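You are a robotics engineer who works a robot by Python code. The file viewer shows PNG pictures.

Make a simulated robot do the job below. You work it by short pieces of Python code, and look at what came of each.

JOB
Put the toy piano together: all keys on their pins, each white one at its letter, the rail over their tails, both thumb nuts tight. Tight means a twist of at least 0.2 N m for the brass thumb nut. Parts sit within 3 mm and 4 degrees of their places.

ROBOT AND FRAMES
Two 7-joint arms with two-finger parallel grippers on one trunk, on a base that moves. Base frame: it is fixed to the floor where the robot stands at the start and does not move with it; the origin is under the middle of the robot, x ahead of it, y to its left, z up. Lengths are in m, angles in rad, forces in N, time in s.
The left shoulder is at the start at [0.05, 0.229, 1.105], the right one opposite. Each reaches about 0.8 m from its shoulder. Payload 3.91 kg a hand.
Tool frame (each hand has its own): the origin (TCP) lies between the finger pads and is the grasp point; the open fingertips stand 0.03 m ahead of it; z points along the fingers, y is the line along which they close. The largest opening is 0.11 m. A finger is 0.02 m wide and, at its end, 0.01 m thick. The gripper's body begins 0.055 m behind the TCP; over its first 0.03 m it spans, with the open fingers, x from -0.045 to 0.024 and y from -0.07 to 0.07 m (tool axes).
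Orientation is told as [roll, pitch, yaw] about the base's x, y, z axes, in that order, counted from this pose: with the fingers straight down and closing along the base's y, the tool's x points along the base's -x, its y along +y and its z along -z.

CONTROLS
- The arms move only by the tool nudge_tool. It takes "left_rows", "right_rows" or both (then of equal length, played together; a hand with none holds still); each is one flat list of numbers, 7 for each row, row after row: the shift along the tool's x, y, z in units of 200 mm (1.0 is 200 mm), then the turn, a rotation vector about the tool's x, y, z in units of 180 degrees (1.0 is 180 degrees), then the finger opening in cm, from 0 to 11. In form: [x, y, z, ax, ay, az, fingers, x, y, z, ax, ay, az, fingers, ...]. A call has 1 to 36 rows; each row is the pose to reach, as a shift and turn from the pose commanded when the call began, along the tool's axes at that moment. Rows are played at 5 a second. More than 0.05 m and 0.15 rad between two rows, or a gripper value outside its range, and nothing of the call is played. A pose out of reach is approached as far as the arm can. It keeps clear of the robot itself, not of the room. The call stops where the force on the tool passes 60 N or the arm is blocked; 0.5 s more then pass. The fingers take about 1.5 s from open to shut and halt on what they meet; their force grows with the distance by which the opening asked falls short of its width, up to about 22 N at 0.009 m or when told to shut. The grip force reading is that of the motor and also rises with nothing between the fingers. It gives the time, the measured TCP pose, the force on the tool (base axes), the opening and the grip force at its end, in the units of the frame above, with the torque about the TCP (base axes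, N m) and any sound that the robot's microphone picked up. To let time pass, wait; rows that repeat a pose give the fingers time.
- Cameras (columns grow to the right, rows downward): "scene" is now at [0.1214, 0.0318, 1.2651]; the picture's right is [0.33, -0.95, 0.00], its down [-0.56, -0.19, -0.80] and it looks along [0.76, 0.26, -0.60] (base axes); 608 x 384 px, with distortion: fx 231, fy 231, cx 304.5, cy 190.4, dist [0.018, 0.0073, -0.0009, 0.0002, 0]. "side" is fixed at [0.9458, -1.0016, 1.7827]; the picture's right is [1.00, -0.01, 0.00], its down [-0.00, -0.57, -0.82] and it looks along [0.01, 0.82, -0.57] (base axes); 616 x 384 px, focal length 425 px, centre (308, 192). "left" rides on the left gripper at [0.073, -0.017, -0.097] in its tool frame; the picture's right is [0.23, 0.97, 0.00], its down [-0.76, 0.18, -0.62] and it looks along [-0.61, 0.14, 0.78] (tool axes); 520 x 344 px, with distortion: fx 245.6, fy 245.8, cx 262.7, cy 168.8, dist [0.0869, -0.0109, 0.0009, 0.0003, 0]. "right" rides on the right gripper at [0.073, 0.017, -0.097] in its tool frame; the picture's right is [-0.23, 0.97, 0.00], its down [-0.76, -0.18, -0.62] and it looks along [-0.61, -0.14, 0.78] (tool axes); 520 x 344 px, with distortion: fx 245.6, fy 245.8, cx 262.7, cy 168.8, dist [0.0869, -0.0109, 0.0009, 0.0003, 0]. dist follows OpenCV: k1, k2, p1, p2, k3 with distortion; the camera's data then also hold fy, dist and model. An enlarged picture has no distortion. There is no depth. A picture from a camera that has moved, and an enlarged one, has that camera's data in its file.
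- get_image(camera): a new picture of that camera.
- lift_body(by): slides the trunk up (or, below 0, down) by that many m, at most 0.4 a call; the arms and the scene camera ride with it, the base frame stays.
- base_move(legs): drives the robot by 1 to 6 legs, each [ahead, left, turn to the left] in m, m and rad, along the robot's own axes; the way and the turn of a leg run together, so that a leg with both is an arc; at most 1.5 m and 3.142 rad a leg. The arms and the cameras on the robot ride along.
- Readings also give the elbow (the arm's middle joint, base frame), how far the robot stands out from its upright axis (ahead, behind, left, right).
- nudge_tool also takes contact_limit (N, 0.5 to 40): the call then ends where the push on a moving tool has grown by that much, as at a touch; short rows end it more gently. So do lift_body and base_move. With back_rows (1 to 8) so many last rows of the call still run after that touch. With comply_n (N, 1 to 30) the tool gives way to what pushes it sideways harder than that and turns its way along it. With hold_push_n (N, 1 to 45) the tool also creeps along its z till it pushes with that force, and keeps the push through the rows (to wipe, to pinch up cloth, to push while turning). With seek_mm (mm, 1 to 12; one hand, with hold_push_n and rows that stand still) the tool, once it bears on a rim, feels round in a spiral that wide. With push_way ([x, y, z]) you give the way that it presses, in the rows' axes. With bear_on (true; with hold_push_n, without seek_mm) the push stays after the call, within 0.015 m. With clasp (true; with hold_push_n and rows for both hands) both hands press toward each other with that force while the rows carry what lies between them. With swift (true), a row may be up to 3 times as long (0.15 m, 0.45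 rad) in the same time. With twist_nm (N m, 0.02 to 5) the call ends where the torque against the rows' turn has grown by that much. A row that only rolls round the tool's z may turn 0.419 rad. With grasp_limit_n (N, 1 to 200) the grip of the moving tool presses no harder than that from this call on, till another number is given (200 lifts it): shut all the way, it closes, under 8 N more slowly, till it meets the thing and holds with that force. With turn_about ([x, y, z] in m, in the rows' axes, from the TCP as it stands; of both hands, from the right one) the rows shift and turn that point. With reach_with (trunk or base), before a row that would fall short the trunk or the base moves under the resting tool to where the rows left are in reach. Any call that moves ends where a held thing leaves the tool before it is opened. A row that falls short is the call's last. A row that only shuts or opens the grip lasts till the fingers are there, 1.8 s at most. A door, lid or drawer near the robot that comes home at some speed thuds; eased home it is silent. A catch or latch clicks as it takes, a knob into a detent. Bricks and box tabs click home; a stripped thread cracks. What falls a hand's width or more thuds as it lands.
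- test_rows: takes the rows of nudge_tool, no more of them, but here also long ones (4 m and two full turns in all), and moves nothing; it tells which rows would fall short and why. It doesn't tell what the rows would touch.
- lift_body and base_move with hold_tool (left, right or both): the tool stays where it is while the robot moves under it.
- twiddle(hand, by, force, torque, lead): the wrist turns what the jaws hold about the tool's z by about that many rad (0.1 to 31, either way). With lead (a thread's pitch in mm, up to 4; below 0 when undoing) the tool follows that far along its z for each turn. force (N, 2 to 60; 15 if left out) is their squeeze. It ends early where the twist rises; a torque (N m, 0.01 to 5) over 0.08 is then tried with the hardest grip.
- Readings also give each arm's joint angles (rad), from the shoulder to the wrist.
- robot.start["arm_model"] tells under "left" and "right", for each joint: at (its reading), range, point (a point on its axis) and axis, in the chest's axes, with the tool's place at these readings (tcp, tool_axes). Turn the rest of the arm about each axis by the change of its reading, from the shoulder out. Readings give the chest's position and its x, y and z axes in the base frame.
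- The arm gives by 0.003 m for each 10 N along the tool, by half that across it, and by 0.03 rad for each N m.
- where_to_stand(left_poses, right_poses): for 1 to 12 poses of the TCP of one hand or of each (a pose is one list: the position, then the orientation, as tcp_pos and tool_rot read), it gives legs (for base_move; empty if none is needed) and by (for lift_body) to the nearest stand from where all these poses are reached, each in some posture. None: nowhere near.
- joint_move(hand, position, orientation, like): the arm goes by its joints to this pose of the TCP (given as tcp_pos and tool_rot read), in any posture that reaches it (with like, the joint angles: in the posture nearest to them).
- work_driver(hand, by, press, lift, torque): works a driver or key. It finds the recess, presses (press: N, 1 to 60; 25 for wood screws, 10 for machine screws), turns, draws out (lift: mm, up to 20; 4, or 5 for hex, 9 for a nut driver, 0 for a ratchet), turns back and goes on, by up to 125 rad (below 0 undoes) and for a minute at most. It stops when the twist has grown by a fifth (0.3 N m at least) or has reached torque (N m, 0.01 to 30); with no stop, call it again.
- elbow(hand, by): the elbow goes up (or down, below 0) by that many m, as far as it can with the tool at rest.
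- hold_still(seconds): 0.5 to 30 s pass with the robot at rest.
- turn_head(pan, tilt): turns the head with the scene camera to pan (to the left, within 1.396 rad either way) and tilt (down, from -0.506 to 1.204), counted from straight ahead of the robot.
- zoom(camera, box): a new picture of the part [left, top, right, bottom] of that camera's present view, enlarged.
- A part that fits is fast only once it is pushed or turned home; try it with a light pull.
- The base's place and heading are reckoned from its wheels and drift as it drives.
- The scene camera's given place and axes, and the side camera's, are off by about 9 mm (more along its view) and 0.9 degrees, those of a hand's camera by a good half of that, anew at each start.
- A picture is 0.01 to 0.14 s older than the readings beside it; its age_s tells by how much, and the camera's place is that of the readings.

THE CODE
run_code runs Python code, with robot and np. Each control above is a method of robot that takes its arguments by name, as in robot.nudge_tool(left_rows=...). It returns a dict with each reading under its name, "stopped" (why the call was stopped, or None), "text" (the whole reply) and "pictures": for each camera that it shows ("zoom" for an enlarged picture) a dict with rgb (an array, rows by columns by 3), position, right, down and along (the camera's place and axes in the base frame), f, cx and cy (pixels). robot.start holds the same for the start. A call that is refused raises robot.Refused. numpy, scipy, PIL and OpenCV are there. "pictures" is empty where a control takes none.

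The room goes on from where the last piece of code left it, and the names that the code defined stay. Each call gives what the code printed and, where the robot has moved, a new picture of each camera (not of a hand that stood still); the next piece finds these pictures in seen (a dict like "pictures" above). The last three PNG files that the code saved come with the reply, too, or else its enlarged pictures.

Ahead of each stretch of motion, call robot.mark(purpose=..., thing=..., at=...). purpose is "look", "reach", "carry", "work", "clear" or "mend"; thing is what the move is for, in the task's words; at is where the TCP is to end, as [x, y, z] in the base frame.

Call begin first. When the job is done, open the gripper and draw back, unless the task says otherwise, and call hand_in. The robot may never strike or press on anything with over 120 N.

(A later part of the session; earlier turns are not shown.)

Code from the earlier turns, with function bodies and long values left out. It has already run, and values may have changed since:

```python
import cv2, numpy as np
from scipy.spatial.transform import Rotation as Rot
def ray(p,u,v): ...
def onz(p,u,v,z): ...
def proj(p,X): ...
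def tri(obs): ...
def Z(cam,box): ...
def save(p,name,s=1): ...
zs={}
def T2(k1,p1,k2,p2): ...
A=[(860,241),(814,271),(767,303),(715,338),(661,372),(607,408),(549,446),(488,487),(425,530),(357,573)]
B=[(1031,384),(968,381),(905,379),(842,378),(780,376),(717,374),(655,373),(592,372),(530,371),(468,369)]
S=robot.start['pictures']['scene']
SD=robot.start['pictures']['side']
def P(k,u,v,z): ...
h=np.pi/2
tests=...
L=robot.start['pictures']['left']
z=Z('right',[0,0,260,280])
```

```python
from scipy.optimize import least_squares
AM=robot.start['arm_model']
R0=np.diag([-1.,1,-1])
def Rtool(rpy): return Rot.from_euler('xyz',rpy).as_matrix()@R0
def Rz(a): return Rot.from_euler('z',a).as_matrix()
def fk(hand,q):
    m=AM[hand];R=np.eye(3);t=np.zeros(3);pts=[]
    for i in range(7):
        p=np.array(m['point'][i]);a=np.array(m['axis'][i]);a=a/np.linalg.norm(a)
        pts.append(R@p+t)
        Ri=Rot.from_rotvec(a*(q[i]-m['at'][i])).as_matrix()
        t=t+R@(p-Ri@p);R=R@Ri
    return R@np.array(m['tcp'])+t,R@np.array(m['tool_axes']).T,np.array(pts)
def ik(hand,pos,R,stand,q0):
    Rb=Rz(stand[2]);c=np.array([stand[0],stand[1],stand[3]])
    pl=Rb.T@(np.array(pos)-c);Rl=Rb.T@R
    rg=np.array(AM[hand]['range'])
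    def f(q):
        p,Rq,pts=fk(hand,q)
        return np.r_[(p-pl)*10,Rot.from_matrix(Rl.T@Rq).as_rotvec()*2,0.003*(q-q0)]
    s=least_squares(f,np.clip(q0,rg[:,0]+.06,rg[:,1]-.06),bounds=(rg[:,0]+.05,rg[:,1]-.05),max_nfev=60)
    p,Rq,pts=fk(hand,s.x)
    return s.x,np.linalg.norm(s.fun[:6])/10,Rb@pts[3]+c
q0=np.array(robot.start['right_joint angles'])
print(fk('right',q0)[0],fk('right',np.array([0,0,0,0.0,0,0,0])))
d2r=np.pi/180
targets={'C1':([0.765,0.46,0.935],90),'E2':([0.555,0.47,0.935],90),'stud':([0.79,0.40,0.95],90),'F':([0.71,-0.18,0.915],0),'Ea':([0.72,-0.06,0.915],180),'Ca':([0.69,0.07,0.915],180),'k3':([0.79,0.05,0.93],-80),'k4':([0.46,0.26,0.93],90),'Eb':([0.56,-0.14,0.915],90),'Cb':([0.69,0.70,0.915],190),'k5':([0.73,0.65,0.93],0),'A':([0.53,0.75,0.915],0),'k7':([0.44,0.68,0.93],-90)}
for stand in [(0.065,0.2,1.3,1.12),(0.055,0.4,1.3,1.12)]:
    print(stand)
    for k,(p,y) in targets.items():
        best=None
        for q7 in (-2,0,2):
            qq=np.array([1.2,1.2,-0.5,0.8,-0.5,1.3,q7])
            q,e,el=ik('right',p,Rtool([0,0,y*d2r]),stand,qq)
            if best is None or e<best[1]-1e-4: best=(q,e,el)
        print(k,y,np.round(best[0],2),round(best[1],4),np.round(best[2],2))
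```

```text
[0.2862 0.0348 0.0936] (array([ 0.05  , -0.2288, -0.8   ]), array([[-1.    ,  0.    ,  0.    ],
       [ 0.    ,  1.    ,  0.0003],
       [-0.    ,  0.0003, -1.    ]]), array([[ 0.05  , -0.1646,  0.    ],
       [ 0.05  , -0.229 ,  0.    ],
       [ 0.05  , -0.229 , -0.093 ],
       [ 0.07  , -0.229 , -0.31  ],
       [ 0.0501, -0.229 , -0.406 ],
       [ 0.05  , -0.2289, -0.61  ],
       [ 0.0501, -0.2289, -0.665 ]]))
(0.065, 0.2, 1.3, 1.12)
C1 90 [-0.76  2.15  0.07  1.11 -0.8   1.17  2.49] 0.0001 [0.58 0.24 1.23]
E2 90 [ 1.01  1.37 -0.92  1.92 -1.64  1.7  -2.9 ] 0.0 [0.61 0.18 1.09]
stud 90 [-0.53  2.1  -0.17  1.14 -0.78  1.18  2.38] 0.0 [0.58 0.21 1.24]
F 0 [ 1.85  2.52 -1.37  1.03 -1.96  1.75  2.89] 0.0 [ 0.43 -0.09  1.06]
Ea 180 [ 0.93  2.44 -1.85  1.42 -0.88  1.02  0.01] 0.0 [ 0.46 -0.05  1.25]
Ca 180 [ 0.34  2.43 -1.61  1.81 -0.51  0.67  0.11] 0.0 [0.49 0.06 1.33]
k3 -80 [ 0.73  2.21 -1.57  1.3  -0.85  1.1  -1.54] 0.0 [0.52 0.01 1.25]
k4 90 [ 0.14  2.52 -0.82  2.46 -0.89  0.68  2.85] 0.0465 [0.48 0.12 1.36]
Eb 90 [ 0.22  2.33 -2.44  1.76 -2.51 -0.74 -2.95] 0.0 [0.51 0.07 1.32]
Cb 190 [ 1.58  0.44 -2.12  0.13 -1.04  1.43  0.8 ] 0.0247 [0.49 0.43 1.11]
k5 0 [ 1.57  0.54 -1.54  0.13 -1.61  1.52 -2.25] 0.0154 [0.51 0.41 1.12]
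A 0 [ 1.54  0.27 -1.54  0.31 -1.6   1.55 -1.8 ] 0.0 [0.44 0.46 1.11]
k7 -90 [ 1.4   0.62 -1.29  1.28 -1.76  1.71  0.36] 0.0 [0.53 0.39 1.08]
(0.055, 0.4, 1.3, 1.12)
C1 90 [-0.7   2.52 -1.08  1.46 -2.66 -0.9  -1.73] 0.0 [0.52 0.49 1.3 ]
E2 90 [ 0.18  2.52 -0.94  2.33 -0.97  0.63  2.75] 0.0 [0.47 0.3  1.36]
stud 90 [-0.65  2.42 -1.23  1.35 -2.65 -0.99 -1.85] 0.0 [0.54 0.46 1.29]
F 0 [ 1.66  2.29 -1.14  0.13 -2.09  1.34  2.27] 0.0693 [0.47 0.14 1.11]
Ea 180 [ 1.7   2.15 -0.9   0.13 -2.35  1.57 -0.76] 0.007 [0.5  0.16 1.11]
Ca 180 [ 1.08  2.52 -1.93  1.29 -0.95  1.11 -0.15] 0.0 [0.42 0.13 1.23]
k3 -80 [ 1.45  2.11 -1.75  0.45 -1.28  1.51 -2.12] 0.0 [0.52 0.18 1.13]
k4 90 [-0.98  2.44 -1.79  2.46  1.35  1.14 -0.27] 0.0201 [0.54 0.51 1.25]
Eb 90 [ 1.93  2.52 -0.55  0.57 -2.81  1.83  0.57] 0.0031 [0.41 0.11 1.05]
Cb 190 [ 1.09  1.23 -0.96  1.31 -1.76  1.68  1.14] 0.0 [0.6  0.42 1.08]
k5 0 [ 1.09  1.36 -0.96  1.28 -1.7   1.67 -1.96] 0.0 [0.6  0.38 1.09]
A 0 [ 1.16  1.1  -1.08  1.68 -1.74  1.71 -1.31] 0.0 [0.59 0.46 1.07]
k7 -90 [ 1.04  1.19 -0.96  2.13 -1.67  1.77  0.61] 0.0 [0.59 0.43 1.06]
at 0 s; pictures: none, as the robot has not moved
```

```python
import time
t=time.time();z=Z('left',[100,80,200,146]);print(time.time()-t,z['rgb'].shape,z['f'])
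targets={'C1':([0.765,0.46,0.935],90),'C1h':([0.765,0.46,0.935],270),'E2':([0.555,0.47,0.935],90),'E2h':([0.555,0.47,0.935],270),'stud':([0.79,0.40,0.95],180),'F':([0.71,-0.18,0.915],10),'Fh':([0.71,-0.18,0.915],190),'Ea':([0.72,-0.06,0.915],180),'Ca':([0.69,0.07,0.915],185),'k3':([0.79,0.05,0.93],280),'k4':([0.46,0.26,0.93],90),'Eb':([0.56,-0.14,0.915],90),'Cb':([0.69,0.70,0.915],195),'k5':([0.73,0.65,0.93],0),'k5h':([0.73,0.65,0.93],180),'A':([0.53,0.75,0.915],0),'k7':([0.44,0.68,0.93],280),'B':([0.46,0.52,0.915],90)}
for stand in [(0.035,0.36,-1.15,1.16),(0.055,0.12,-1.15,1.16)]:
    print(stand, stand[:2]+(Rz(stand[2])@[0.05,0.229,0])[:2])
    for k,(p,y) in targets.items():
        best=None
        for q7 in (-2,0,2):
            qq=np.array([0.3,2.0,0.7,1.3,-0.8,1.3,q7]) if 0 else np.array([0.5,1.9,0.9,1.3,0.8,1.3,q7])
            q,e,el=ik('left',p,Rtool([0,0,y*d2r]),stand,qq)
            if best is None or e<best[1]-1e-4: best=(q,e,el)
        print(k,y,np.round(best[0],2),round(best[1],4),np.round(best[2],2))
print(fk('left',np.array(robot.start['left_joint angles'])))
```

```text
0.9712257385253906 (347, 520, 3) 1303.5
(0.035, 0.36, -1.15, 1.16) [0.2644 0.4079]
C1 90 [ 1.38  0.59  1.59  1.33  1.74  1.62 -2.34] 0.0 [0.54 0.27 1.11]
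C1h 270 [1.43 0.59 1.61 1.33 1.69 1.58 0.79] 0.0 [0.54 0.26 1.13]
E2 90 [ 1.19  0.24  1.61  2.25  1.83  1.84 -2.88] 0.0 [0.46 0.19 1.05]
E2h 270 [1.32 0.25 1.64 2.25 1.76 1.71 0.23] 0.0 [0.47 0.18 1.09]
stud 180 [ 1.47  0.54  1.56  1.2   1.67  1.59 -0.59] 0.0 [0.53 0.25 1.13]
F 10 [ 1.45  0.29 -1.19  0.13 -1.95  1.19 -1.98] 0.0946 [0.45 0.16 1.13]
Fh 190 [1.45 0.17 1.25 0.13 1.94 1.19 1.03] 0.0946 [0.45 0.16 1.13]
Ea 180 [1.44 0.29 1.06 0.13 2.13 1.41 0.74] 0.0322 [0.48 0.19 1.13]
Ca 185 [ 1.38 -0.04  1.43  1.06  1.81  1.59  0.23] 0.0 [0.4  0.13 1.1 ]
k3 280 [ 1.55  0.59 -2.47  0.13 -0.67  1.39  2.38] 0.0187 [0.52 0.23 1.14]
k4 90 [-0.6   1.34  0.51  2.44 -1.77  1.65  0.31] 0.0 [0.53 0.55 1.1 ]
Eb 90 [ 1.46  0.13 -1.18  0.13 -1.96  1.47 -0.43] 0.01 [0.41 0.14 1.13]
Cb 195 [ 1.41  1.14  1.8   1.24  1.6   1.46 -0.98] 0.0 [0.57 0.42 1.14]
k5 0 [1.45 1.04 1.72 1.2  1.61 1.51 2.05] 0.0 [0.57 0.39 1.14]
k5h 180 [ 1.42  1.03  1.72  1.2   1.63  1.52 -1.09] 0.0 [0.57 0.39 1.14]
A 0 [1.47 1.24 1.81 1.68 1.62 1.43 1.36] 0.0 [0.57 0.46 1.15]
k7 280 [ 1.49  1.1   1.77  2.15  1.67  1.49 -0.36] 0.0 [0.57 0.41 1.15]
B 90 [1.6  0.5  1.82 2.46 1.74 1.39 2.89] 0.0065 [0.52 0.23 1.16]
(0.055, 0.12, -1.15, 1.16) [0.2844 0.1679]
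C1 90 [ 1.38  1.23  1.76  0.93  1.61  1.52 -2.59] 0.0 [0.59 0.22 1.14]
C1h 270 [1.4  1.24 1.76 0.93 1.6  1.51 0.55] 0.0 [0.59 0.22 1.14]
E2 90 [1.47 1.1  1.73 1.82 1.63 1.51 2.94] 0.0 [0.59 0.17 1.14]
E2h 270 [ 1.46  1.1   1.74  1.82  1.64  1.52 -0.2 ] 0.0 [0.59 0.17 1.14]
stud 180 [ 1.44  1.09  1.65  0.98  1.64  1.57 -0.93] 0.0 [0.59 0.17 1.14]
F 10 [ 1.11  0.89 -0.88  1.02 -1.98  1.68 -1.81] 0.0 [0.57 0.09 1.08]
Fh 190 [ 1.39 -0.03  1.44  1.02  1.79  1.58  0.35] 0.0 [ 0.42 -0.11  1.11]
Ea 180 [ 1.26 -0.    1.36  1.39  1.91  1.71 -0.18] 0.0 [ 0.42 -0.1   1.07]
Ca 185 [ 1.16  0.06  1.41  1.75  1.95  1.81 -0.5 ] 0.0 [ 0.44 -0.08  1.04]
k3 280 [1.44 0.31 1.57 1.23 1.7  1.57 1.35] 0.0 [ 0.51 -0.05  1.12]
k4 90 [-1.1   0.24  1.42  2.46 -1.79  1.94 -0.84] 0.0281 [0.26 0.45 1.02]
Eb 90 [ 0.78  1.03 -0.71  1.77 -1.91  1.78  0.11] 0.0 [0.57 0.16 1.05]
Cb 195 [ 1.71  2.01  1.88  0.13  1.15  1.31 -0.72] 0.0438 [0.47 0.41 1.13]
k5 0 [1.67 1.92 1.98 0.13 1.08 1.36 2.26] 0.0337 [0.49 0.4  1.14]
k5h 180 [ 1.68  1.92  1.93  0.13  1.12  1.36 -0.89] 0.0338 [0.49 0.4  1.14]
A 0 [1.7  2.26 1.61 0.13 1.45 1.42 1.9 ] 0.0166 [0.4  0.45 1.13]
k7 280 [ 1.5   1.88  1.81  1.13  1.48  1.42 -0.1 ] 0.0 [0.5  0.39 1.16]
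B 90 [1.48 1.35 1.82 1.86 1.64 1.42 2.64] 0.0 [0.58 0.25 1.15]
(array([0.2437, 0.2553, 0.1074]), array([[-1.    , -0.0017, -0.0005],
       [-0.0017,  1.    , -0.0003],
       [ 0.0005, -0.0003, -1.    ]]), array([[0.05  , 0.1646, 0.    ],
       [0.05  , 0.229 , 0.    ],
       [0.0437, 0.3009, 0.0586],
       [0.0431, 0.4603, 0.2073],
       [0.1107, 0.4016, 0.2473],
       [0.2437, 0.2553, 0.2974],
       [0.2437, 0.2553, 0.2424]]))
at 0 s; pictures: 023_zoom.png
```

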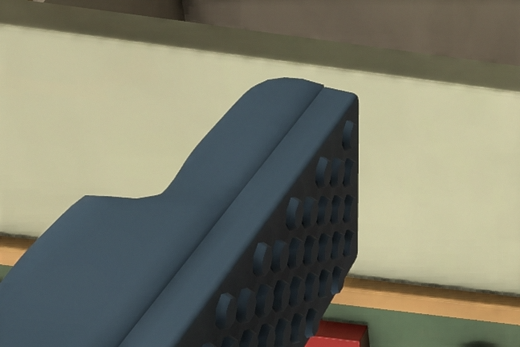

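```python
qL=np.array(robot.start['left_joint angles'])
def ik_el(pos,R,stand,q0,up=0.6):
    hand='left';Rb=Rz(stand[2]);c=np.array([stand[0],stand[1],stand[3]])
    pl=Rb.T@(np.array(pos)-c);Rl=Rb.T@R
    rg=np.array(AM[hand]['range']);mid=rg.mean(1);hw=(rg[:,1]-rg[:,0])/2
    def f(q):
        p,Rq,pts=fk(hand,q)
        return np.r_[(p-pl)*10,Rot.from_matrix(Rl.T@Rq).as_rotvec()*2,0.01*((q-mid)/hw)**5]
    s=least_squares(f,np.clip(q0,rg[:,0]+.06,rg[:,1]-.06),bounds=(rg[:,0]+.03,rg[:,1]-.03),max_nfev=80)
    p,Rq,pts=fk(hand,s.x)
    return s.x,np.linalg.norm(s.fun[:6])/10,Rb@pts[3]+c
tl={'C1':([0.765,0.46,0.935],90),'C1h':([0.765,0.46,0.935],270),'E2':([0.555,0.47,0.935],90),'E2h':([0.555,0.47,0.935],270),'stud':([0.79,0.40,0.95],180),'stud2':([0.525,0.41,0.95],180)}
tL={'Cb':([0.69,0.70,0.915],195),'k5h':([0.73,0.65,0.93],180),'Ah':([0.53,0.75,0.915],185),'k7':([0.44,0.68,0.93],280),'k7h':([0.44,0.68,0.93],100),'B':([0.46,0.52,0.915],90),'Bh':([0.46,0.52,0.915],270),'k4':([0.46,0.26,0.93],90)}
tR={'F':([0.71,-0.18,0.915],10),'Ea':([0.72,-0.06,0.915],180),'Ca':([0.69,0.07,0.915],185),'k3':([0.79,0.05,0.93],100),'Eb':([0.56,-0.14,0.915],90),'rail':([0.51,-0.03,0.915],90),'nut':([0.48,0.16,0.915],180),'k4':([0.46,0.26,0.93],90),'k7h':([0.44,0.68,0.93],100)}
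for stand,tt in [((0.03,0.30,-0.9,1.16),tL),((0.055,0.06,-0.9,1.16),tR)]:
    print(stand, stand[:2]+(Rz(stand[2])@[0.05,0.229,0])[:2])
    for k,(p,y) in {**tl,**tt}.items():
        th=np.arctan2(p[1]-stand[1]-0.1,p[0]-0.25)
        qq=np.array([0.1,2.0,0.0,1.5,-0.8,1.5,y*d2r-th-2.4])
        q,e,el=ik_el(p,Rtool([0,0,y*d2r]),stand,qq)
        print(k,y,np.round(q,2),round(e,4),np.round(el,2))
```

```text
(0.03, 0.3, -0.9, 1.16) [0.2405 0.4032]
C1 90 [-0.27  1.83 -0.25  1.18 -1.11  1.2  -1.15] 0.0 [0.5  0.56 1.23]
C1h 270 [-0.33  1.89 -0.29  1.18 -1.01  1.14  1.96] 0.0 [0.5  0.55 1.24]
E2 90 [ 1.03  2.16 -1.42  2.16 -1.49  1.16 -0.67] 0.0 [0.37 0.67 1.24]
E2h 270 [ 0.81  2.19 -1.3   2.16 -1.41  1.03  2.45] 0.0 [0.38 0.66 1.28]
stud 180 [-0.74  2.01  0.05  1.03 -0.86  1.17  0.4 ] 0.0 [0.52 0.49 1.25]
stud2 180 [ 0.94  2.08 -1.23  2.3  -1.5   1.21  1.16] 0.0 [0.39 0.66 1.25]
Cb 195 [ 0.17  1.99 -1.44  1.1  -0.37  0.94 -0.13] 0.0 [0.46 0.6  1.27]
k5h 180 [ 0.27  1.93 -1.2   1.04 -0.71  1.08 -0.13] 0.0 [0.46 0.6  1.25]
Ah 185 [ 0.1   2.22 -1.88  1.59  0.24  0.65 -0.96] 0.0 [0.43 0.58 1.33]
k7 280 [-0.3   2.37 -1.84  2.08  0.95  0.6  -0.  ] 0.0 [0.46 0.5  1.36]
k7h 100 [ 0.17  2.49 -1.91  2.08  0.12  0.39 -2.44] 0.0 [0.37 0.57 1.39]
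B 90 [ 0.66  2.46 -1.56  2.41 -1.51  0.67 -0.74] 0.0 [0.32 0.64 1.34]
Bh 270 [ 0.6   2.46 -1.55  2.41 -1.49  0.62  2.39] 0.0 [0.33 0.64 1.35]
k4 90 [-0.48  1.99  0.16  2.38 -1.55  1.07  0.26] 0.0 [0.51 0.52 1.26]
(0.055, 0.06, -0.9, 1.16) [0.2655 0.1632]
C1 90 [ 0.36  1.82 -1.28  0.75 -0.69  1.21 -1.87] 0.0 [0.5  0.36 1.22]
C1h 270 [ 0.01  1.85 -1.19  0.75 -0.41  1.16  1.18] 0.0 [0.51 0.35 1.23]
E2 90 [ 0.26  2.37 -1.78  1.74 -0.2   0.61 -2.23] 0.0 [0.41 0.35 1.36]
E2h 270 [-0.03  2.33 -1.76  1.74  0.29  0.62  0.53] 0.0 [0.45 0.31 1.36]
stud 180 [-0.04  1.86 -0.89  0.81 -0.66  1.2  -0.17] 0.0 [0.51 0.34 1.23]
stud2 180 [-0.07  2.49 -1.67  2.02  0.28  0.5  -1.  ] 0.0 [0.43 0.28 1.39]
F 10 [-1.12  2.54  0.48  1.2  -0.83  0.94 -1.9 ] 0.031 [0.55 0.08 1.26]
Ea 180 [-1.03  2.34  0.37  1.3  -0.9   0.99  0.96] 0.0 [0.56 0.14 1.26]
Ca 185 [-0.52  1.93  0.05  1.67 -1.27  1.07  1.12] 0.0 [0.54 0.29 1.25]
k3 100 [-0.94  2.21  0.17  1.12 -0.77  1.06 -0.8 ] 0.0 [0.56 0.19 1.25]
Eb 90 [-1.04  2.43  0.63  1.73 -1.2   0.97  0.04] 0.0 [0.55 0.11 1.27]
rail 90 [-0.75  2.18  0.35  2.18 -1.45  0.93  0.24] 0.0 [0.55 0.21 1.28]
nut 180 [ 0.34  2.19 -1.    2.48 -1.58  0.77  1.39] 0.01 [0.44 0.36 1.32]
k4 90 [ 0.76  2.5  -1.54  2.48 -1.48  0.78 -0.73] 0.0104 [0.32 0.42 1.33]
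k7h 100 [ 1.05  2.45 -2.31  1.06 -0.52  1.02 -2.38] 0.0 [0.3  0.45 1.26]
at 0 s; pictures: none, as the robot has not moved
```

```python
import pickle,os
SZ={'left':(520,344),'right':(520,344),'scene':(608,384),'side':(616,384)}
F0={'left':245.6,'right':245.6,'scene':231.,'side':424.7}
def mosaic(cam,box=None,s=4):
    W,H=SZ[cam]
    if box is None: box=[0,0,W,H]
    box=[max(0,box[0]),max(0,box[1]),min(W,box[2]),min(H,box[3])]
    tw,th=int(W/s),int(H/s)
    nx=max(1,int(np.ceil((box[2]-box[0]-tw)/(tw*0.88)))+1);ny=max(1,int(np.ceil((box[3]-box[1]-th)/(th*0.85)))+1)
    xs=np.linspace(box[0],box[2]-tw,nx) if nx>1 else [np.clip((box[0]+box[2]-tw)/2,0,W-tw)]
    ys=np.linspace(box[1],box[3]-th,ny) if ny>1 else [np.clip((box[1]+box[3]-th)/2,0,H-th)]
    tiles=[Z(cam,[int(x),int(y),int(x)+tw,int(y)+th]) for y in ys for x in xs]
    F=F0[cam]*s
    x0=min(-t['cx']/t['f'] for t in tiles);x1=max((t['rgb'].shape[1]-1-t['cx'])/t['f'] for t in tiles)
    y0=min(-t['cy']/t['f'] for t in tiles);y1=max((t['rgb'].shape[0]-1-t['cy'])/t['f'] for t in tiles)
    cx,cy=-x0*F,-y0*F;w,h=int((x1-x0)*F),int((y1-y0)*F)
    acc=np.zeros((h,w,3),np.float32);ws=np.zeros((h,w),np.float32)
    for t in tiles:
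        k=F/t['f'];M=np.array([[k,0,cx-k*t['cx']],[0,k,cy-k*t['cy']]])
        hh,ww=t['rgb'].shape[:2]
        wt=np.minimum.outer(np.minimum(np.arange(hh),np.arange(hh)[::-1]),np.minimum(np.arange(ww),np.arange(ww)[::-1])).astype(np.float32).clip(0,15)+1e-3
        wi=cv2.warpAffine(wt,M,(w,h));acc+=cv2.warpAffine(t['rgb'].astype(np.float32),M,(w,h),flags=cv2.INTER_CUBIC,borderMode=cv2.BORDER_REPLICATE)*wi[...,None];ws+=wi
    t=tiles[0]
    return dict(rgb=(acc/np.maximum(ws,1e-6)[...,None]).clip(0,255).astype(np.uint8),position=t['position'],right=t['right'],down=t['down'],along=t['along'],f=F,cx=cx,cy=cy,cam=cam)
V={}
V['scene0']=mosaic('scene',[95,125,510,285],6)
V['side0']=mosaic('side',[135,120,300,315],6)
V['left0']=mosaic('left',[0,70,480,260],4)
for k in V: print(k,V[k]['rgb'].shape);save(V[k],k+'.png')
pickle.dump(V,open('V.pkl','wb'))
```

```text
scene0 (956, 2463, 3)
side0 (1169, 993, 3)
left0 (753, 1836, 3)
at 0 s; pictures: side0.png, left0.png
```

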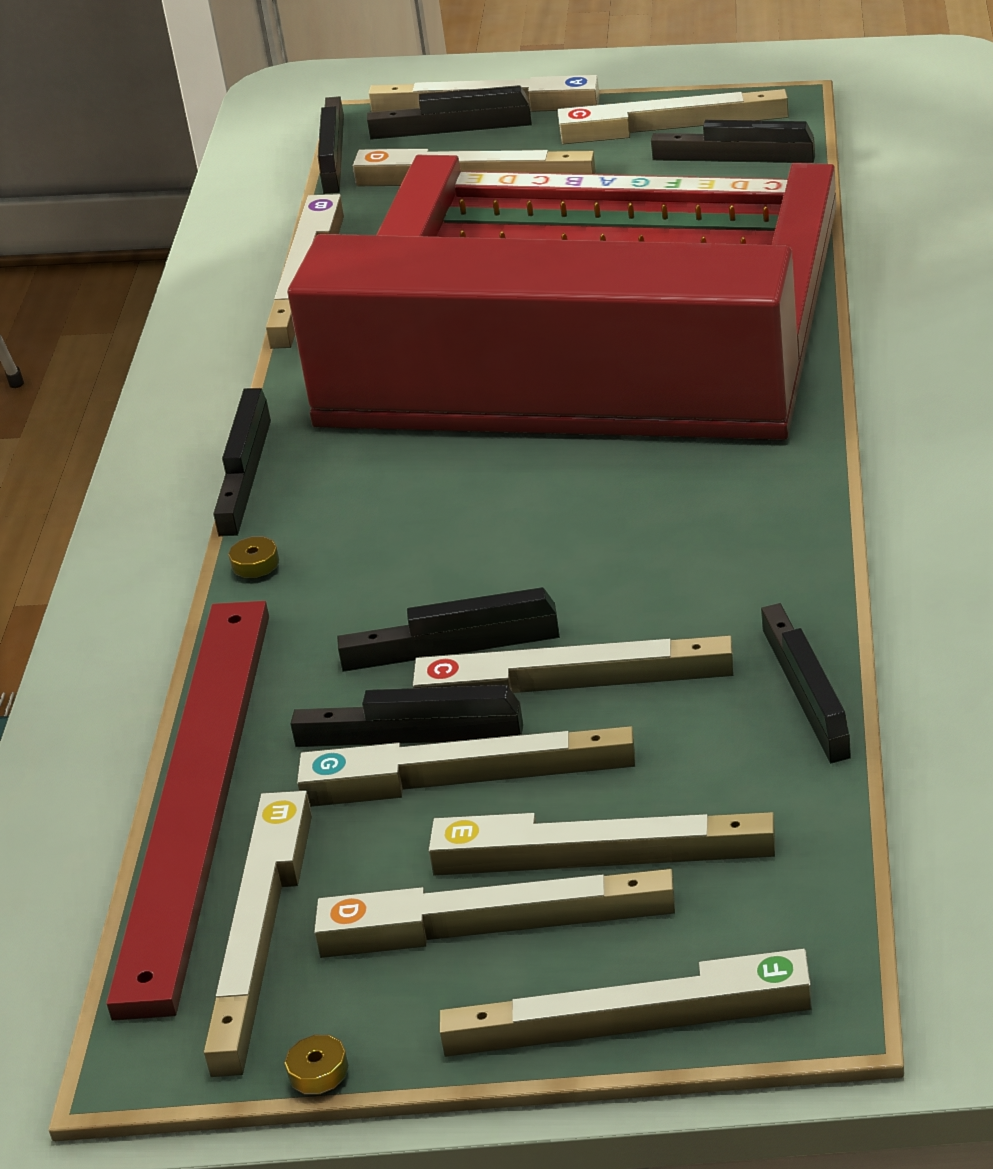

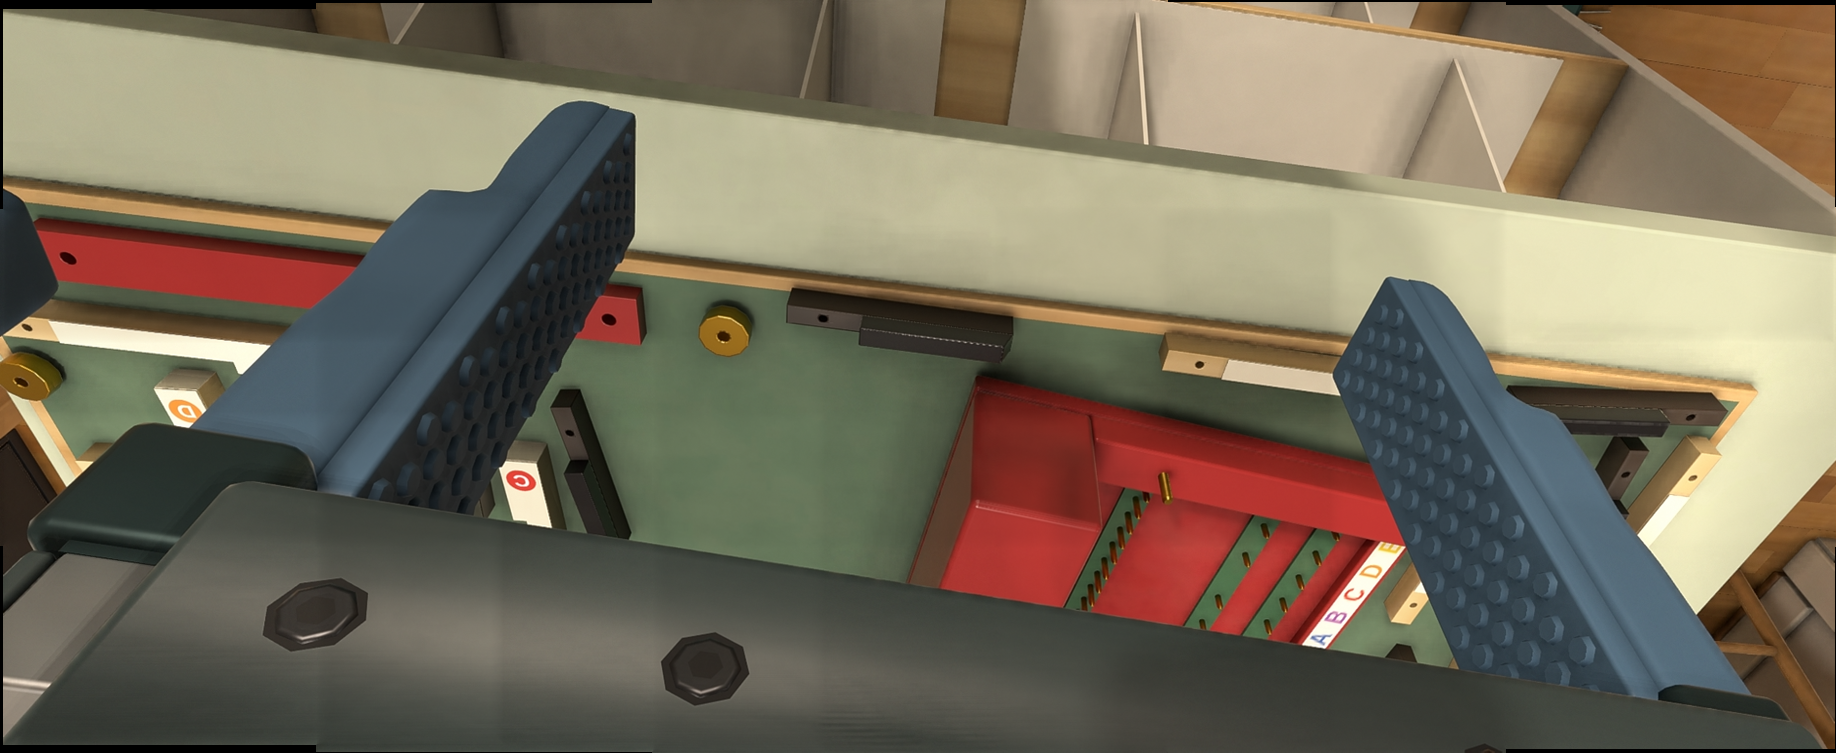

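```python
v=V['left0']
for uv in [(300,52),(800,118),(1300,188),(1800,250)]: print(onz(v,*uv,0.868))
st=robot.start
Rt=Rtool(st['left_tool_rot']);pt=np.array(st['left_tcp_pos'])
print('cam in tool',Rt.T@(v['position']-pt),Rt.T@v['right'],Rt.T@v['down'],Rt.T@v['along'])
for c in [(0.01,-.055,.03),(-0.01,-.055,.03),(0.01,.055,.03),(-0.01,.055,.03)]: print(c,proj(v,pt+Rt@np.array(c)))
for uv in [(635,114),(634,233),(1390,277),(1333,375)]:
    o,d=ray(v,*uv);o=Rt.T@(o-pt);d=Rt.T@d
    print(o+d*(0.03-o[2])/d[2], o+d*(np.sign(d[1])*0.0549-o[1])/d[1])
save(V['scene0']['rgb'][:,:1300],'s1.png')
```

```text
[ 0.3942 -0.0337  0.868 ]
[0.3742 0.189  0.868 ]
[0.3545 0.4327 0.868 ]
[0.3286 0.6975 0.868 ]
cam in tool [ 0.0734 -0.0159 -0.0974] [ 0.2265  0.974  -0.    ] [-0.7624  0.1774 -0.6223] [-0.6061  0.1409  0.7828]
(0.01, -0.055, 0.03) [[610.7971 111.6694]]
(-0.01, -0.055, 0.03) [[612.5908 238.6567]]
(0.01, 0.055, 0.03) [[1362.1058  270.4297]]
(-0.01, 0.055, 0.03) [[1306.8856  373.1242]]
[ 0.0104 -0.0518  0.03  ] [ 0.005  -0.0549  0.0409]
[-0.0083 -0.0519  0.03  ] [-0.015  -0.0549  0.0405]
[0.0099 0.0596 0.03  ] [0.0139 0.0549 0.022 ]
[-0.0094  0.0593  0.03  ] [-0.0045  0.0549  0.0225]
at 0 s; pictures: s1.png
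```

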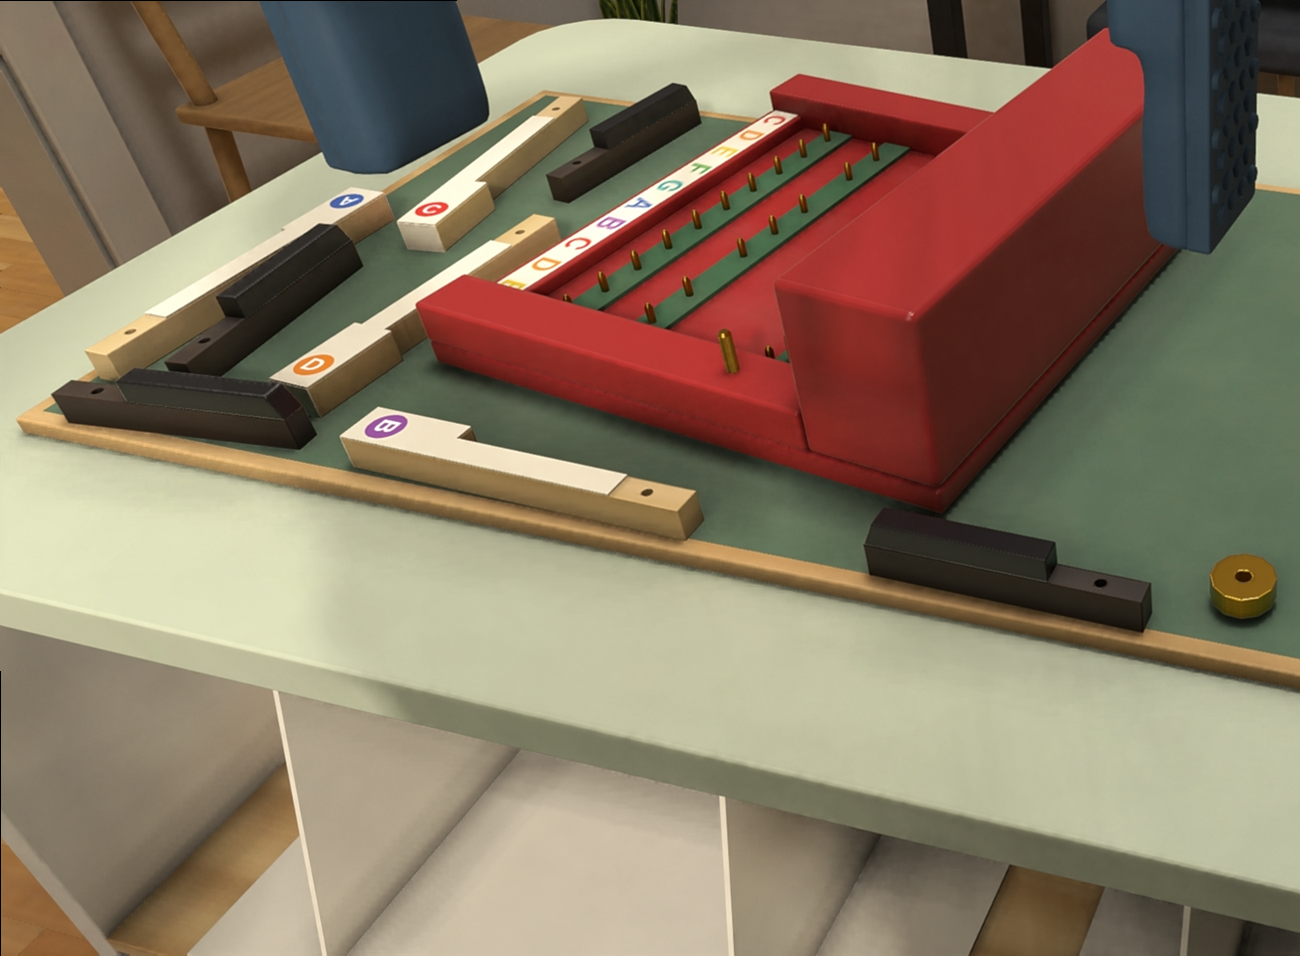

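```python
def arc(dx,dy,th):
    if abs(th)<1e-6: return [dx,dy,0]
    v=(Rz(-th/2)@[dx,dy,0])[:2]/(2*np.sin(th/2)/th)
    return [float(v[0]),float(v[1]),float(th)]
def show(r,keys=('time_s','left_tcp_pos','left_tool_rot','left_ft_force','left_wrist_torque','left_width','left_grasp_force','left_joint angles','left_elbow')):
    print('stopped:',r['stopped'],'|',' '.join(f"{k.replace('left_','')}={r[k]}" for k in keys if k in r))
robot.mark(purpose='reach',thing='white key D in front of the toy piano',at=[0.39,0.20,1.21])
r=robot.base_move(legs=[arc(0.043,0.268,-1.0)])
print(r['text'])
```

```text
time_s: 3.1
left_tcp_pos: [0.3903, 0.2033, 1.212]
left_tool_rot: [-0.002, 0.001, -0.982]
left_ft_force: [-0.1, -0.7, -0.5]
left_wrist_torque: [-0.04, -0.03, 0.01]
left_width: 0.1098
left_grasp_force: 0.0
left_joint angles: [0.106, 2.258, 0.719, 2.03, -0.552, 1.819, -2.307]
left_elbow: [0.4503, 0.483, 1.3116]
right_tcp_pos: [0.2312, 0.045, 1.198]
right_tool_rot: [-0.001, 0.001, -0.98]
right_ft_force: [0.1, 0.6, -0.5]
right_wrist_torque: [-0.01, 0.02, 0.01]
right_width: 0.1099
right_grasp_force: 0.1
right_joint angles: [2.033, 0.063, -1.089, 1.6, -1.04, 2.011, -1.365]
right_elbow: [0.034, -0.1356, 1.2509]
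trunk travel left (down, up): [-0.325, 0.178]
robot x, y, heading: [0.0432, 0.2641, -0.981]
stands out: [0.388, 0.295, 0.534, 0.295]
chest position: [0.0431, 0.2632, 1.106]
chest axes: [[0.5558, -0.8313, 0.0001], [0.8313, 0.5558, 0.0002], [-0.0002, 0.0, 1.0]]
head pan, tilt: [0.332, 0.639]
at 3 s; pictures: scene, right, left, side
```

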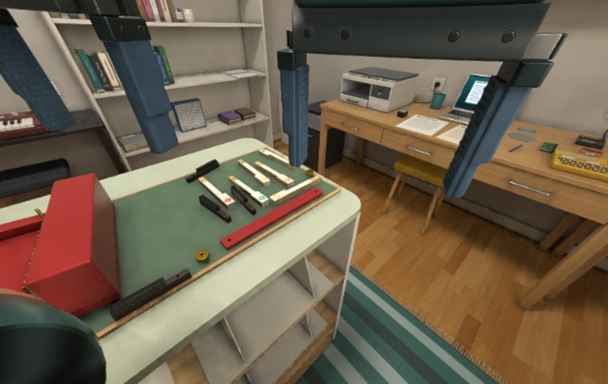

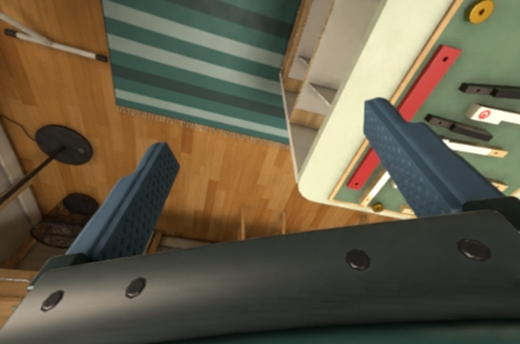

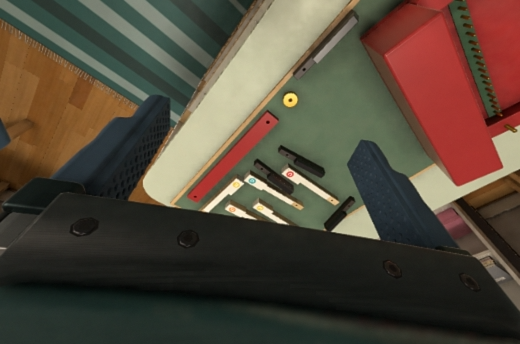

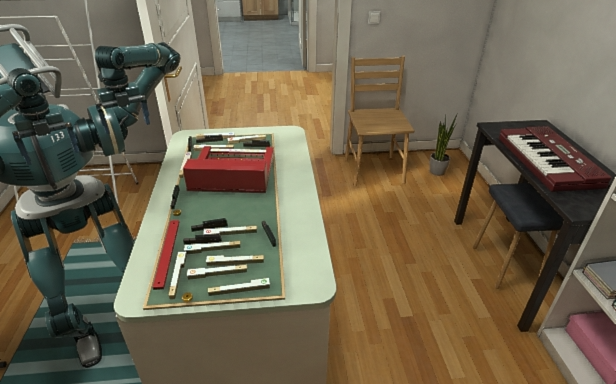

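```python
LOG=[]
def snap(name,r,box=None,s=4):
    v=mosaic('left',box,s); v['r']={k:r[k] for k in r if k not in('pictures','text')}; v['cmd']=cmd.copy(); V[name]=v
    pickle.dump(v,open(f'v_{name}.pkl','wb')); return v
def fkw(r):
    p,R,_=fk('left',np.array(r['left_joint angles']));A=np.array(r['chest axes']).T
    return np.array(r['chest position'])+A@p,A@R
print(fkw(r))
# cmd = x,y,z,roll,pitch,yaw of the commanded pose (yaw unwrapped), width in m
cmd=np.array([*fkw(r)[0],0,0,-0.981,0.11]);cmd[2]=1.2115
print(cmd)
def Rc(c): return Rot.from_euler('x',c[3]).inv().inv().as_matrix()@Rot.from_euler('y',c[4]).as_matrix()@Rz(c[5])@R0   # lean about base axes after the yaw
def plan(wps,smooth=2.0):
    # wps: list of (pose7, step per row in m)
    P=[cmd.copy()];T=[0.]
    for w,v in wps:
        w=np.array(w,float);d=w-P[-1]
        T.append(T[-1]+max(np.linalg.norm(d[:3])/v,np.linalg.norm(d[3:6])/0.135,abs(d[6])/0.03,1e-3));P.append(w)
    P=np.array(P);T=np.array(T)
    n=max(1,int(np.ceil(T[-1]+smooth)));k=(n-smooth)/T[-1] if n>smooth else 1
    T=T*k
    out=[]
    for i in range(1,n+1):
        ts=np.linspace(i-smooth,i,21)
        out.append([np.mean(np.interp(ts,T,P[:,j])) for j in range(7)])
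    out[-1]=list(P[-1])
    return np.array(out)
def torows(poses):
    Rs=Rc(cmd);rows=[];prev=np.zeros(3)
    for c in poses:
        d=Rs.T@(c[:3]-cmd[:3]);rv=Rot.from_matrix(Rs.T@Rc(c)).as_rotvec()
        a=np.linalg.norm(rv)
        if a>1e-9:
            alt=rv/a*(a-2*np.pi)
            if np.linalg.norm(alt-prev)<np.linalg.norm(rv-prev): rv=alt
        prev=rv
        rows+=[*(d/0.2),*(rv/np.pi),float(np.clip(c[6]*100,0,11))]
    return [float(x) for x in rows]
def test(poses):
    t=robot.test_rows(left_rows=torows(poses));print(len(poses),'rows:',t['text']);return t
def play(poses,**kw):
    global cmd,r
    r=robot.nudge_tool(left_rows=torows(poses),**kw)
    if r['stopped'] is None: cmd=np.array(poses[-1]).copy()
    else: print('!!',r['text'])
    LOG.append((cmd.copy(),{k:r[k] for k in r if k not in('pictures',)}))
    show(r);return r
def W(p,yaw_deg,w,roll=0,pitch=0): return np.array([p[0],p[1],p[2],roll,pitch,yaw_deg*d2r,w])
snap('left1',r,[180,0,520,260],4)
V['scene1']=mosaic('scene',[0,140,345,345],5)
ps=plan([(W([0.58,0.40,1.10],60,0.11),0.04)])
test(ps)
save(V['left1'],'s1.png')
```

```text
(array([0.3907, 0.2025, 1.2135]), array([[-0.5572,  0.8304, -0.0003],
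       [ 0.8304,  0.5572,  0.0002],
       [ 0.0004, -0.0001, -1.    ]]))
[ 0.3907  0.2025  1.2115  0.      0.     -0.981   0.11  ]
18 rows: every row is in reach
at 3 s; pictures: scene, side, s1.png
```

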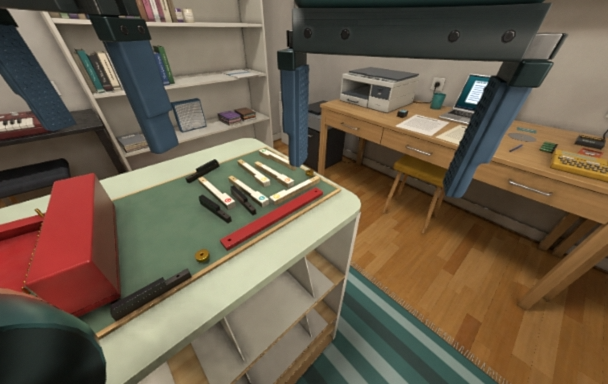

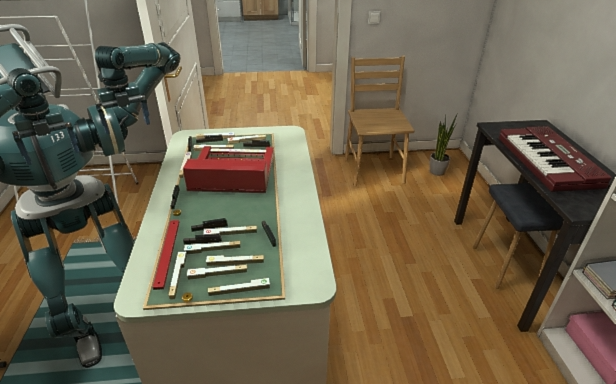

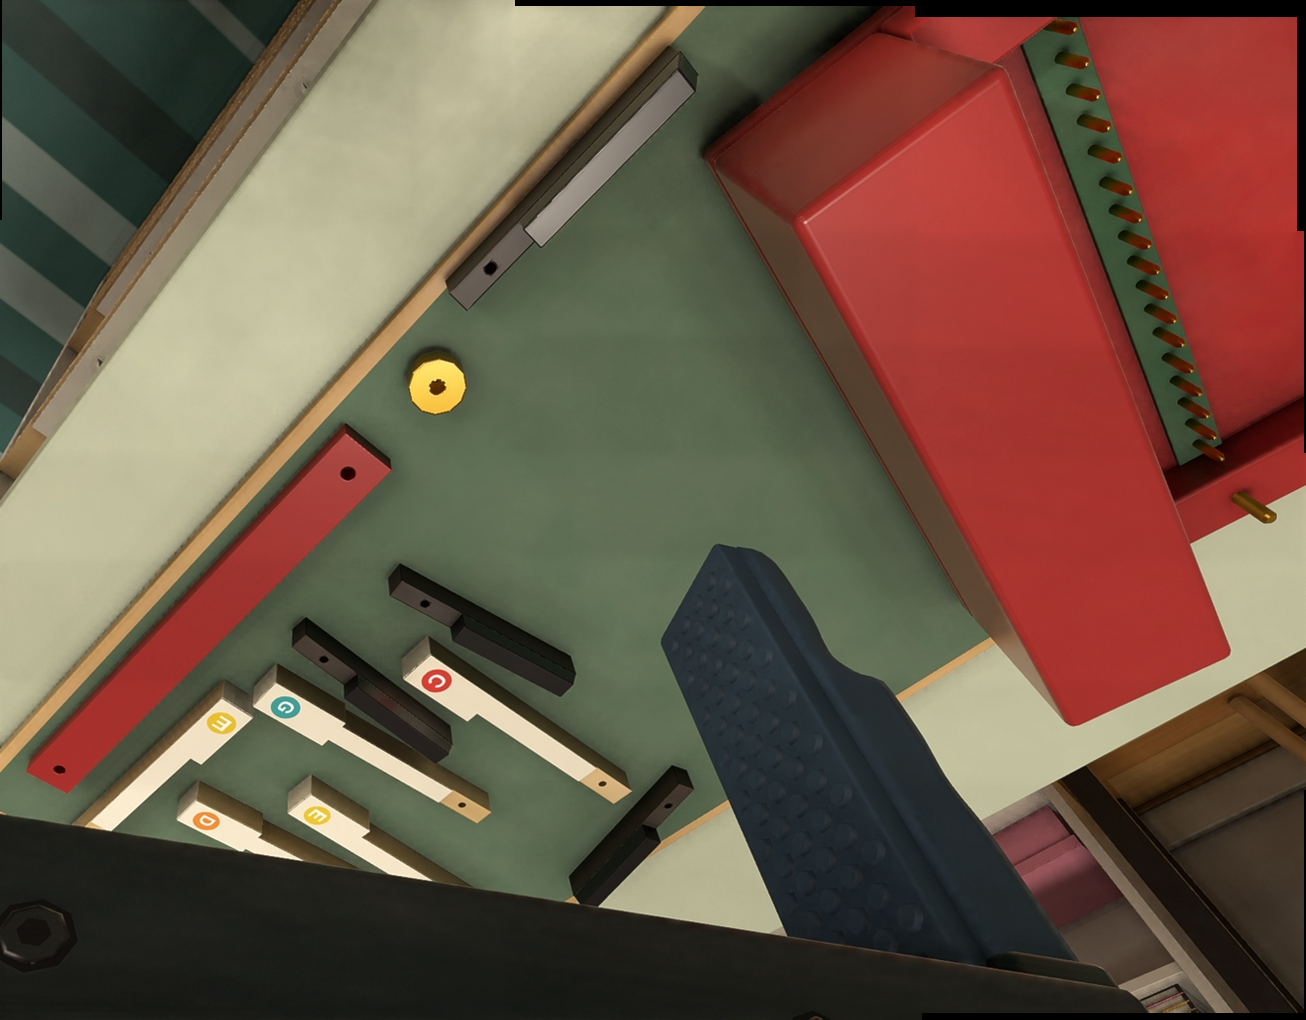

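```python
robot.mark(purpose='reach',thing='white key B',at=[0.54,0.45,1.07])
ps=plan([(W([0.54,0.45,1.07],40,0.11),0.04)])
test(ps)
play(ps)
v=snap('p1',r,[0,0,520,270],4);save(v,'s1.png')
print(cmd,fkw(r)[0],v['position']-Rc(cmd)@[0.073,-0.017,-0.097])
```

```text
15 rows: every row is in reach
stopped: None | time_s=6.4 tcp_pos=[0.5401, 0.4503, 1.0692] tool_rot=[0.0, 0.003, 0.697] ft_force=[0.1, -0.2, 0.2] wrist_torque=[0.0, -0.02, 0.02] width=0.1098 grasp_force=0.1 joint angles=[1.204, 2.466, -0.932, 2.112, -1.11, 1.752, -1.682] elbow=[0.3173, 0.6394, 1.1976]
[0.54   0.45   1.07   0.     0.     0.6981 0.11  ] [0.5405 0.4511 1.0706] [0.5409 0.4509 1.0712]
at 6 s; pictures: scene, left, side, s1.png
```

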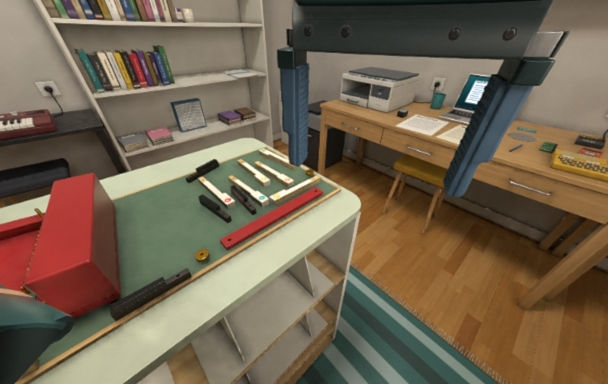

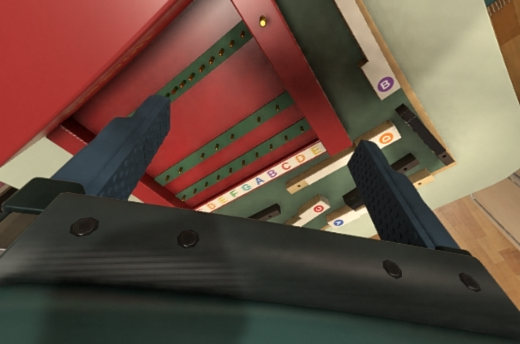

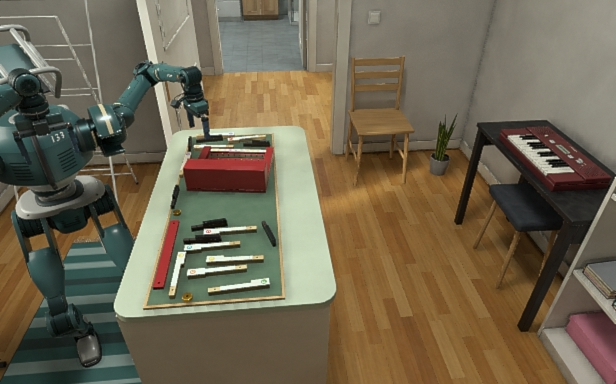

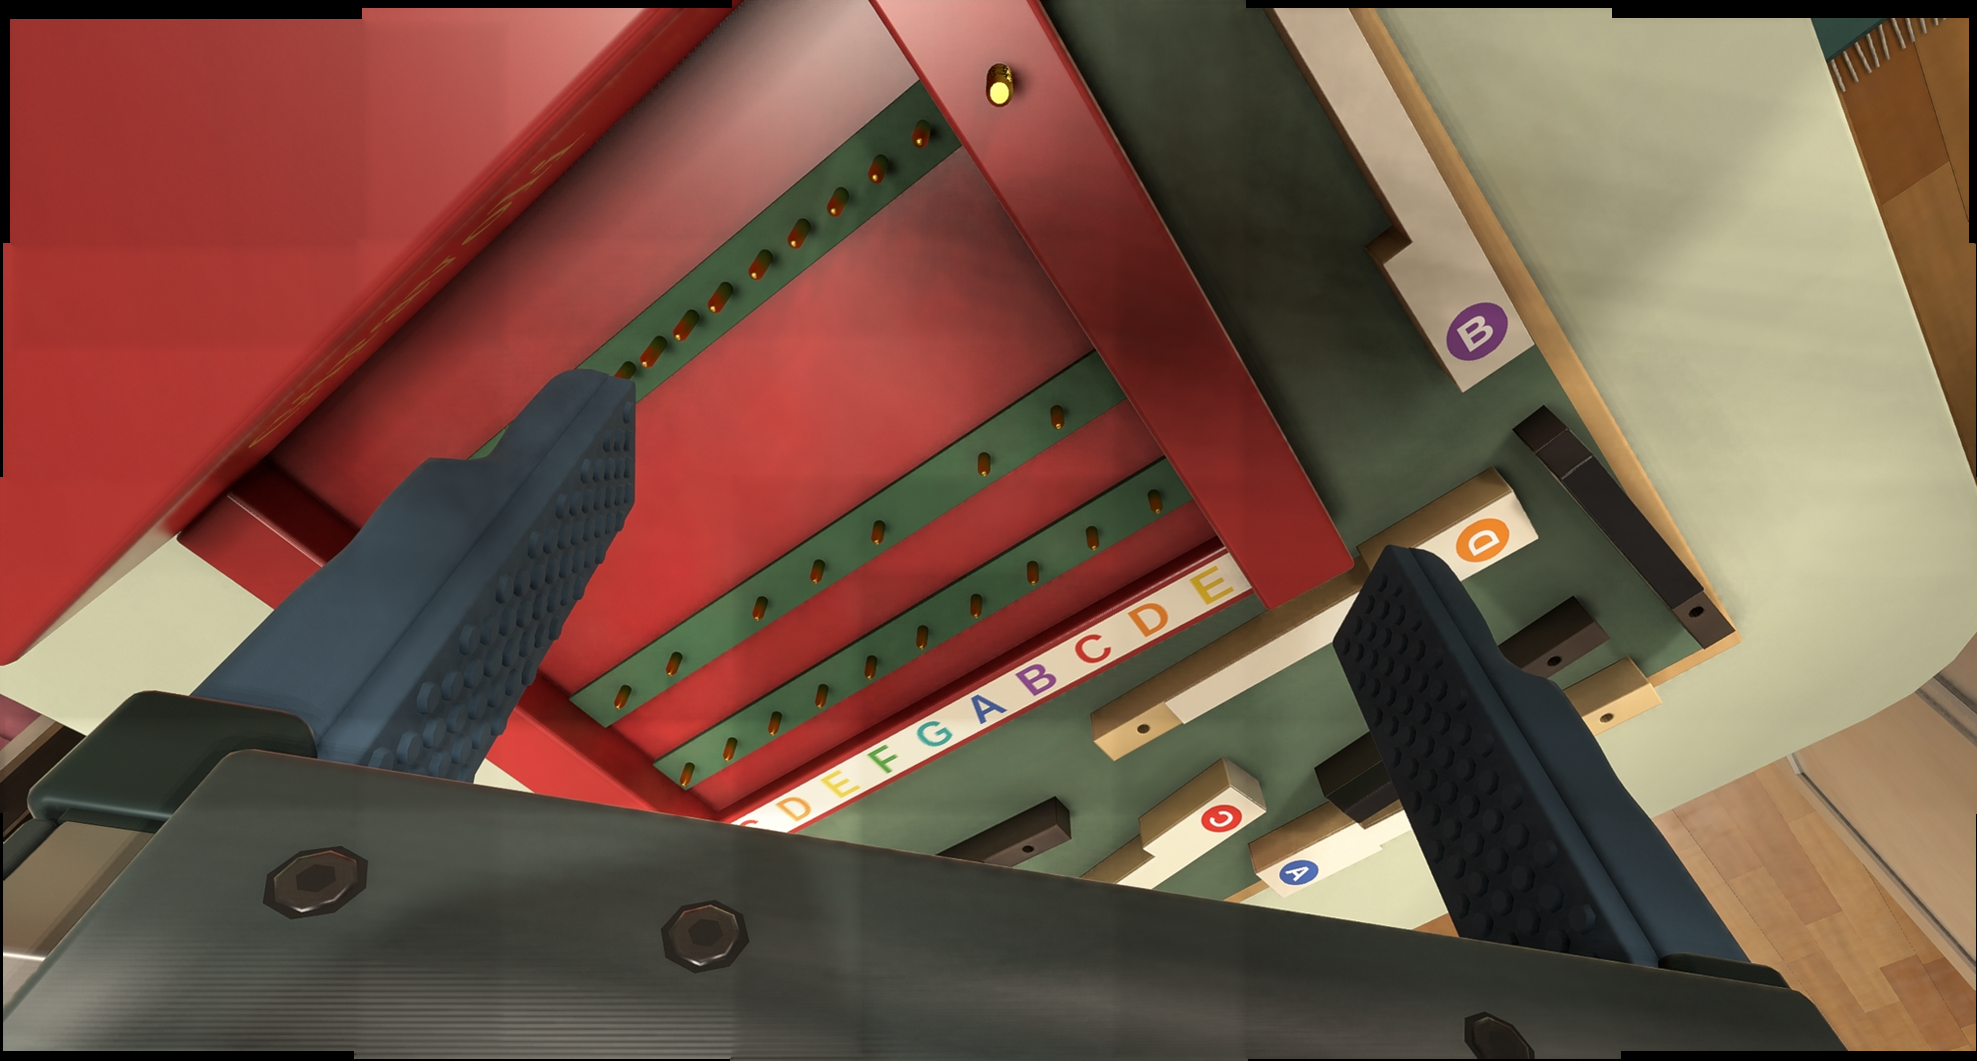

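```python
v=V['p1']
for n,uv in dict(Bc1=(1463,391),Bc2=(1534,345),Bstep=(1383,264),Bin=(1411,242),Bt1=(1272,10),Bt2=(1348,10),Dh=(1143,729),k5=(1028,849),k6=(1554,660),k7=(1696,611),Ah=(1606,717)).items(): print(n,onz(v,*uv,0.891))
print(onz(V['left0'],1199,365,0.891),onz(V['scene0'],646,492,0.891),onz(V['side0'],280,311,0.891))
```

```text
Bc1 [0.4566 0.5684 0.891 ]
Bc2 [0.4352 0.5672 0.891 ]
Bstep [0.4608 0.5198 0.891 ]
Bin [0.4524 0.5189 0.891 ]
Bt1 [0.4582 0.4491 0.891 ]
Bt2 [0.4438 0.4599 0.891 ]
Dh [0.6037 0.6269 0.891 ]
k5 [0.679  0.6564 0.891 ]
k6 [0.4675 0.6875 0.891 ]
k7 [0.4212 0.6952 0.891 ]
Ah [0.4606 0.7271 0.891 ]
[0.4533 0.4128 0.891 ] [0.4517 0.4067 0.891 ] [0.4562 0.4222 0.891 ]
at 6 s; pictures: none, as the robot has not moved
```

```python
robot.mark(purpose='reach',thing='white key B',at=[0.449,0.475,0.985])
ps=plan([(W([0.449,0.475,0.985],94.6,0.04),0.03)])
t=test(ps)
if 'every row' in t['text']:
    play(ps)
    v=snap('hB',r,[0,0,520,270],4);save(v,'s1.png')
    print(cmd,fkw(r)[0],v['position']-Rc(cmd)@[0.073,-0.017,-0.097])
```

```text
10 rows: left hand would fall short: row 8, 9, 10 (row 8: joint 2, 6 at its end (1 is at the shoulder); short by 0.017 m and 0.122 rad; another posture of the arm reaches the last pose; with reach_with the robot looks for a place from which the rows are in reach)
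at 6 s; pictures: scene, side
```

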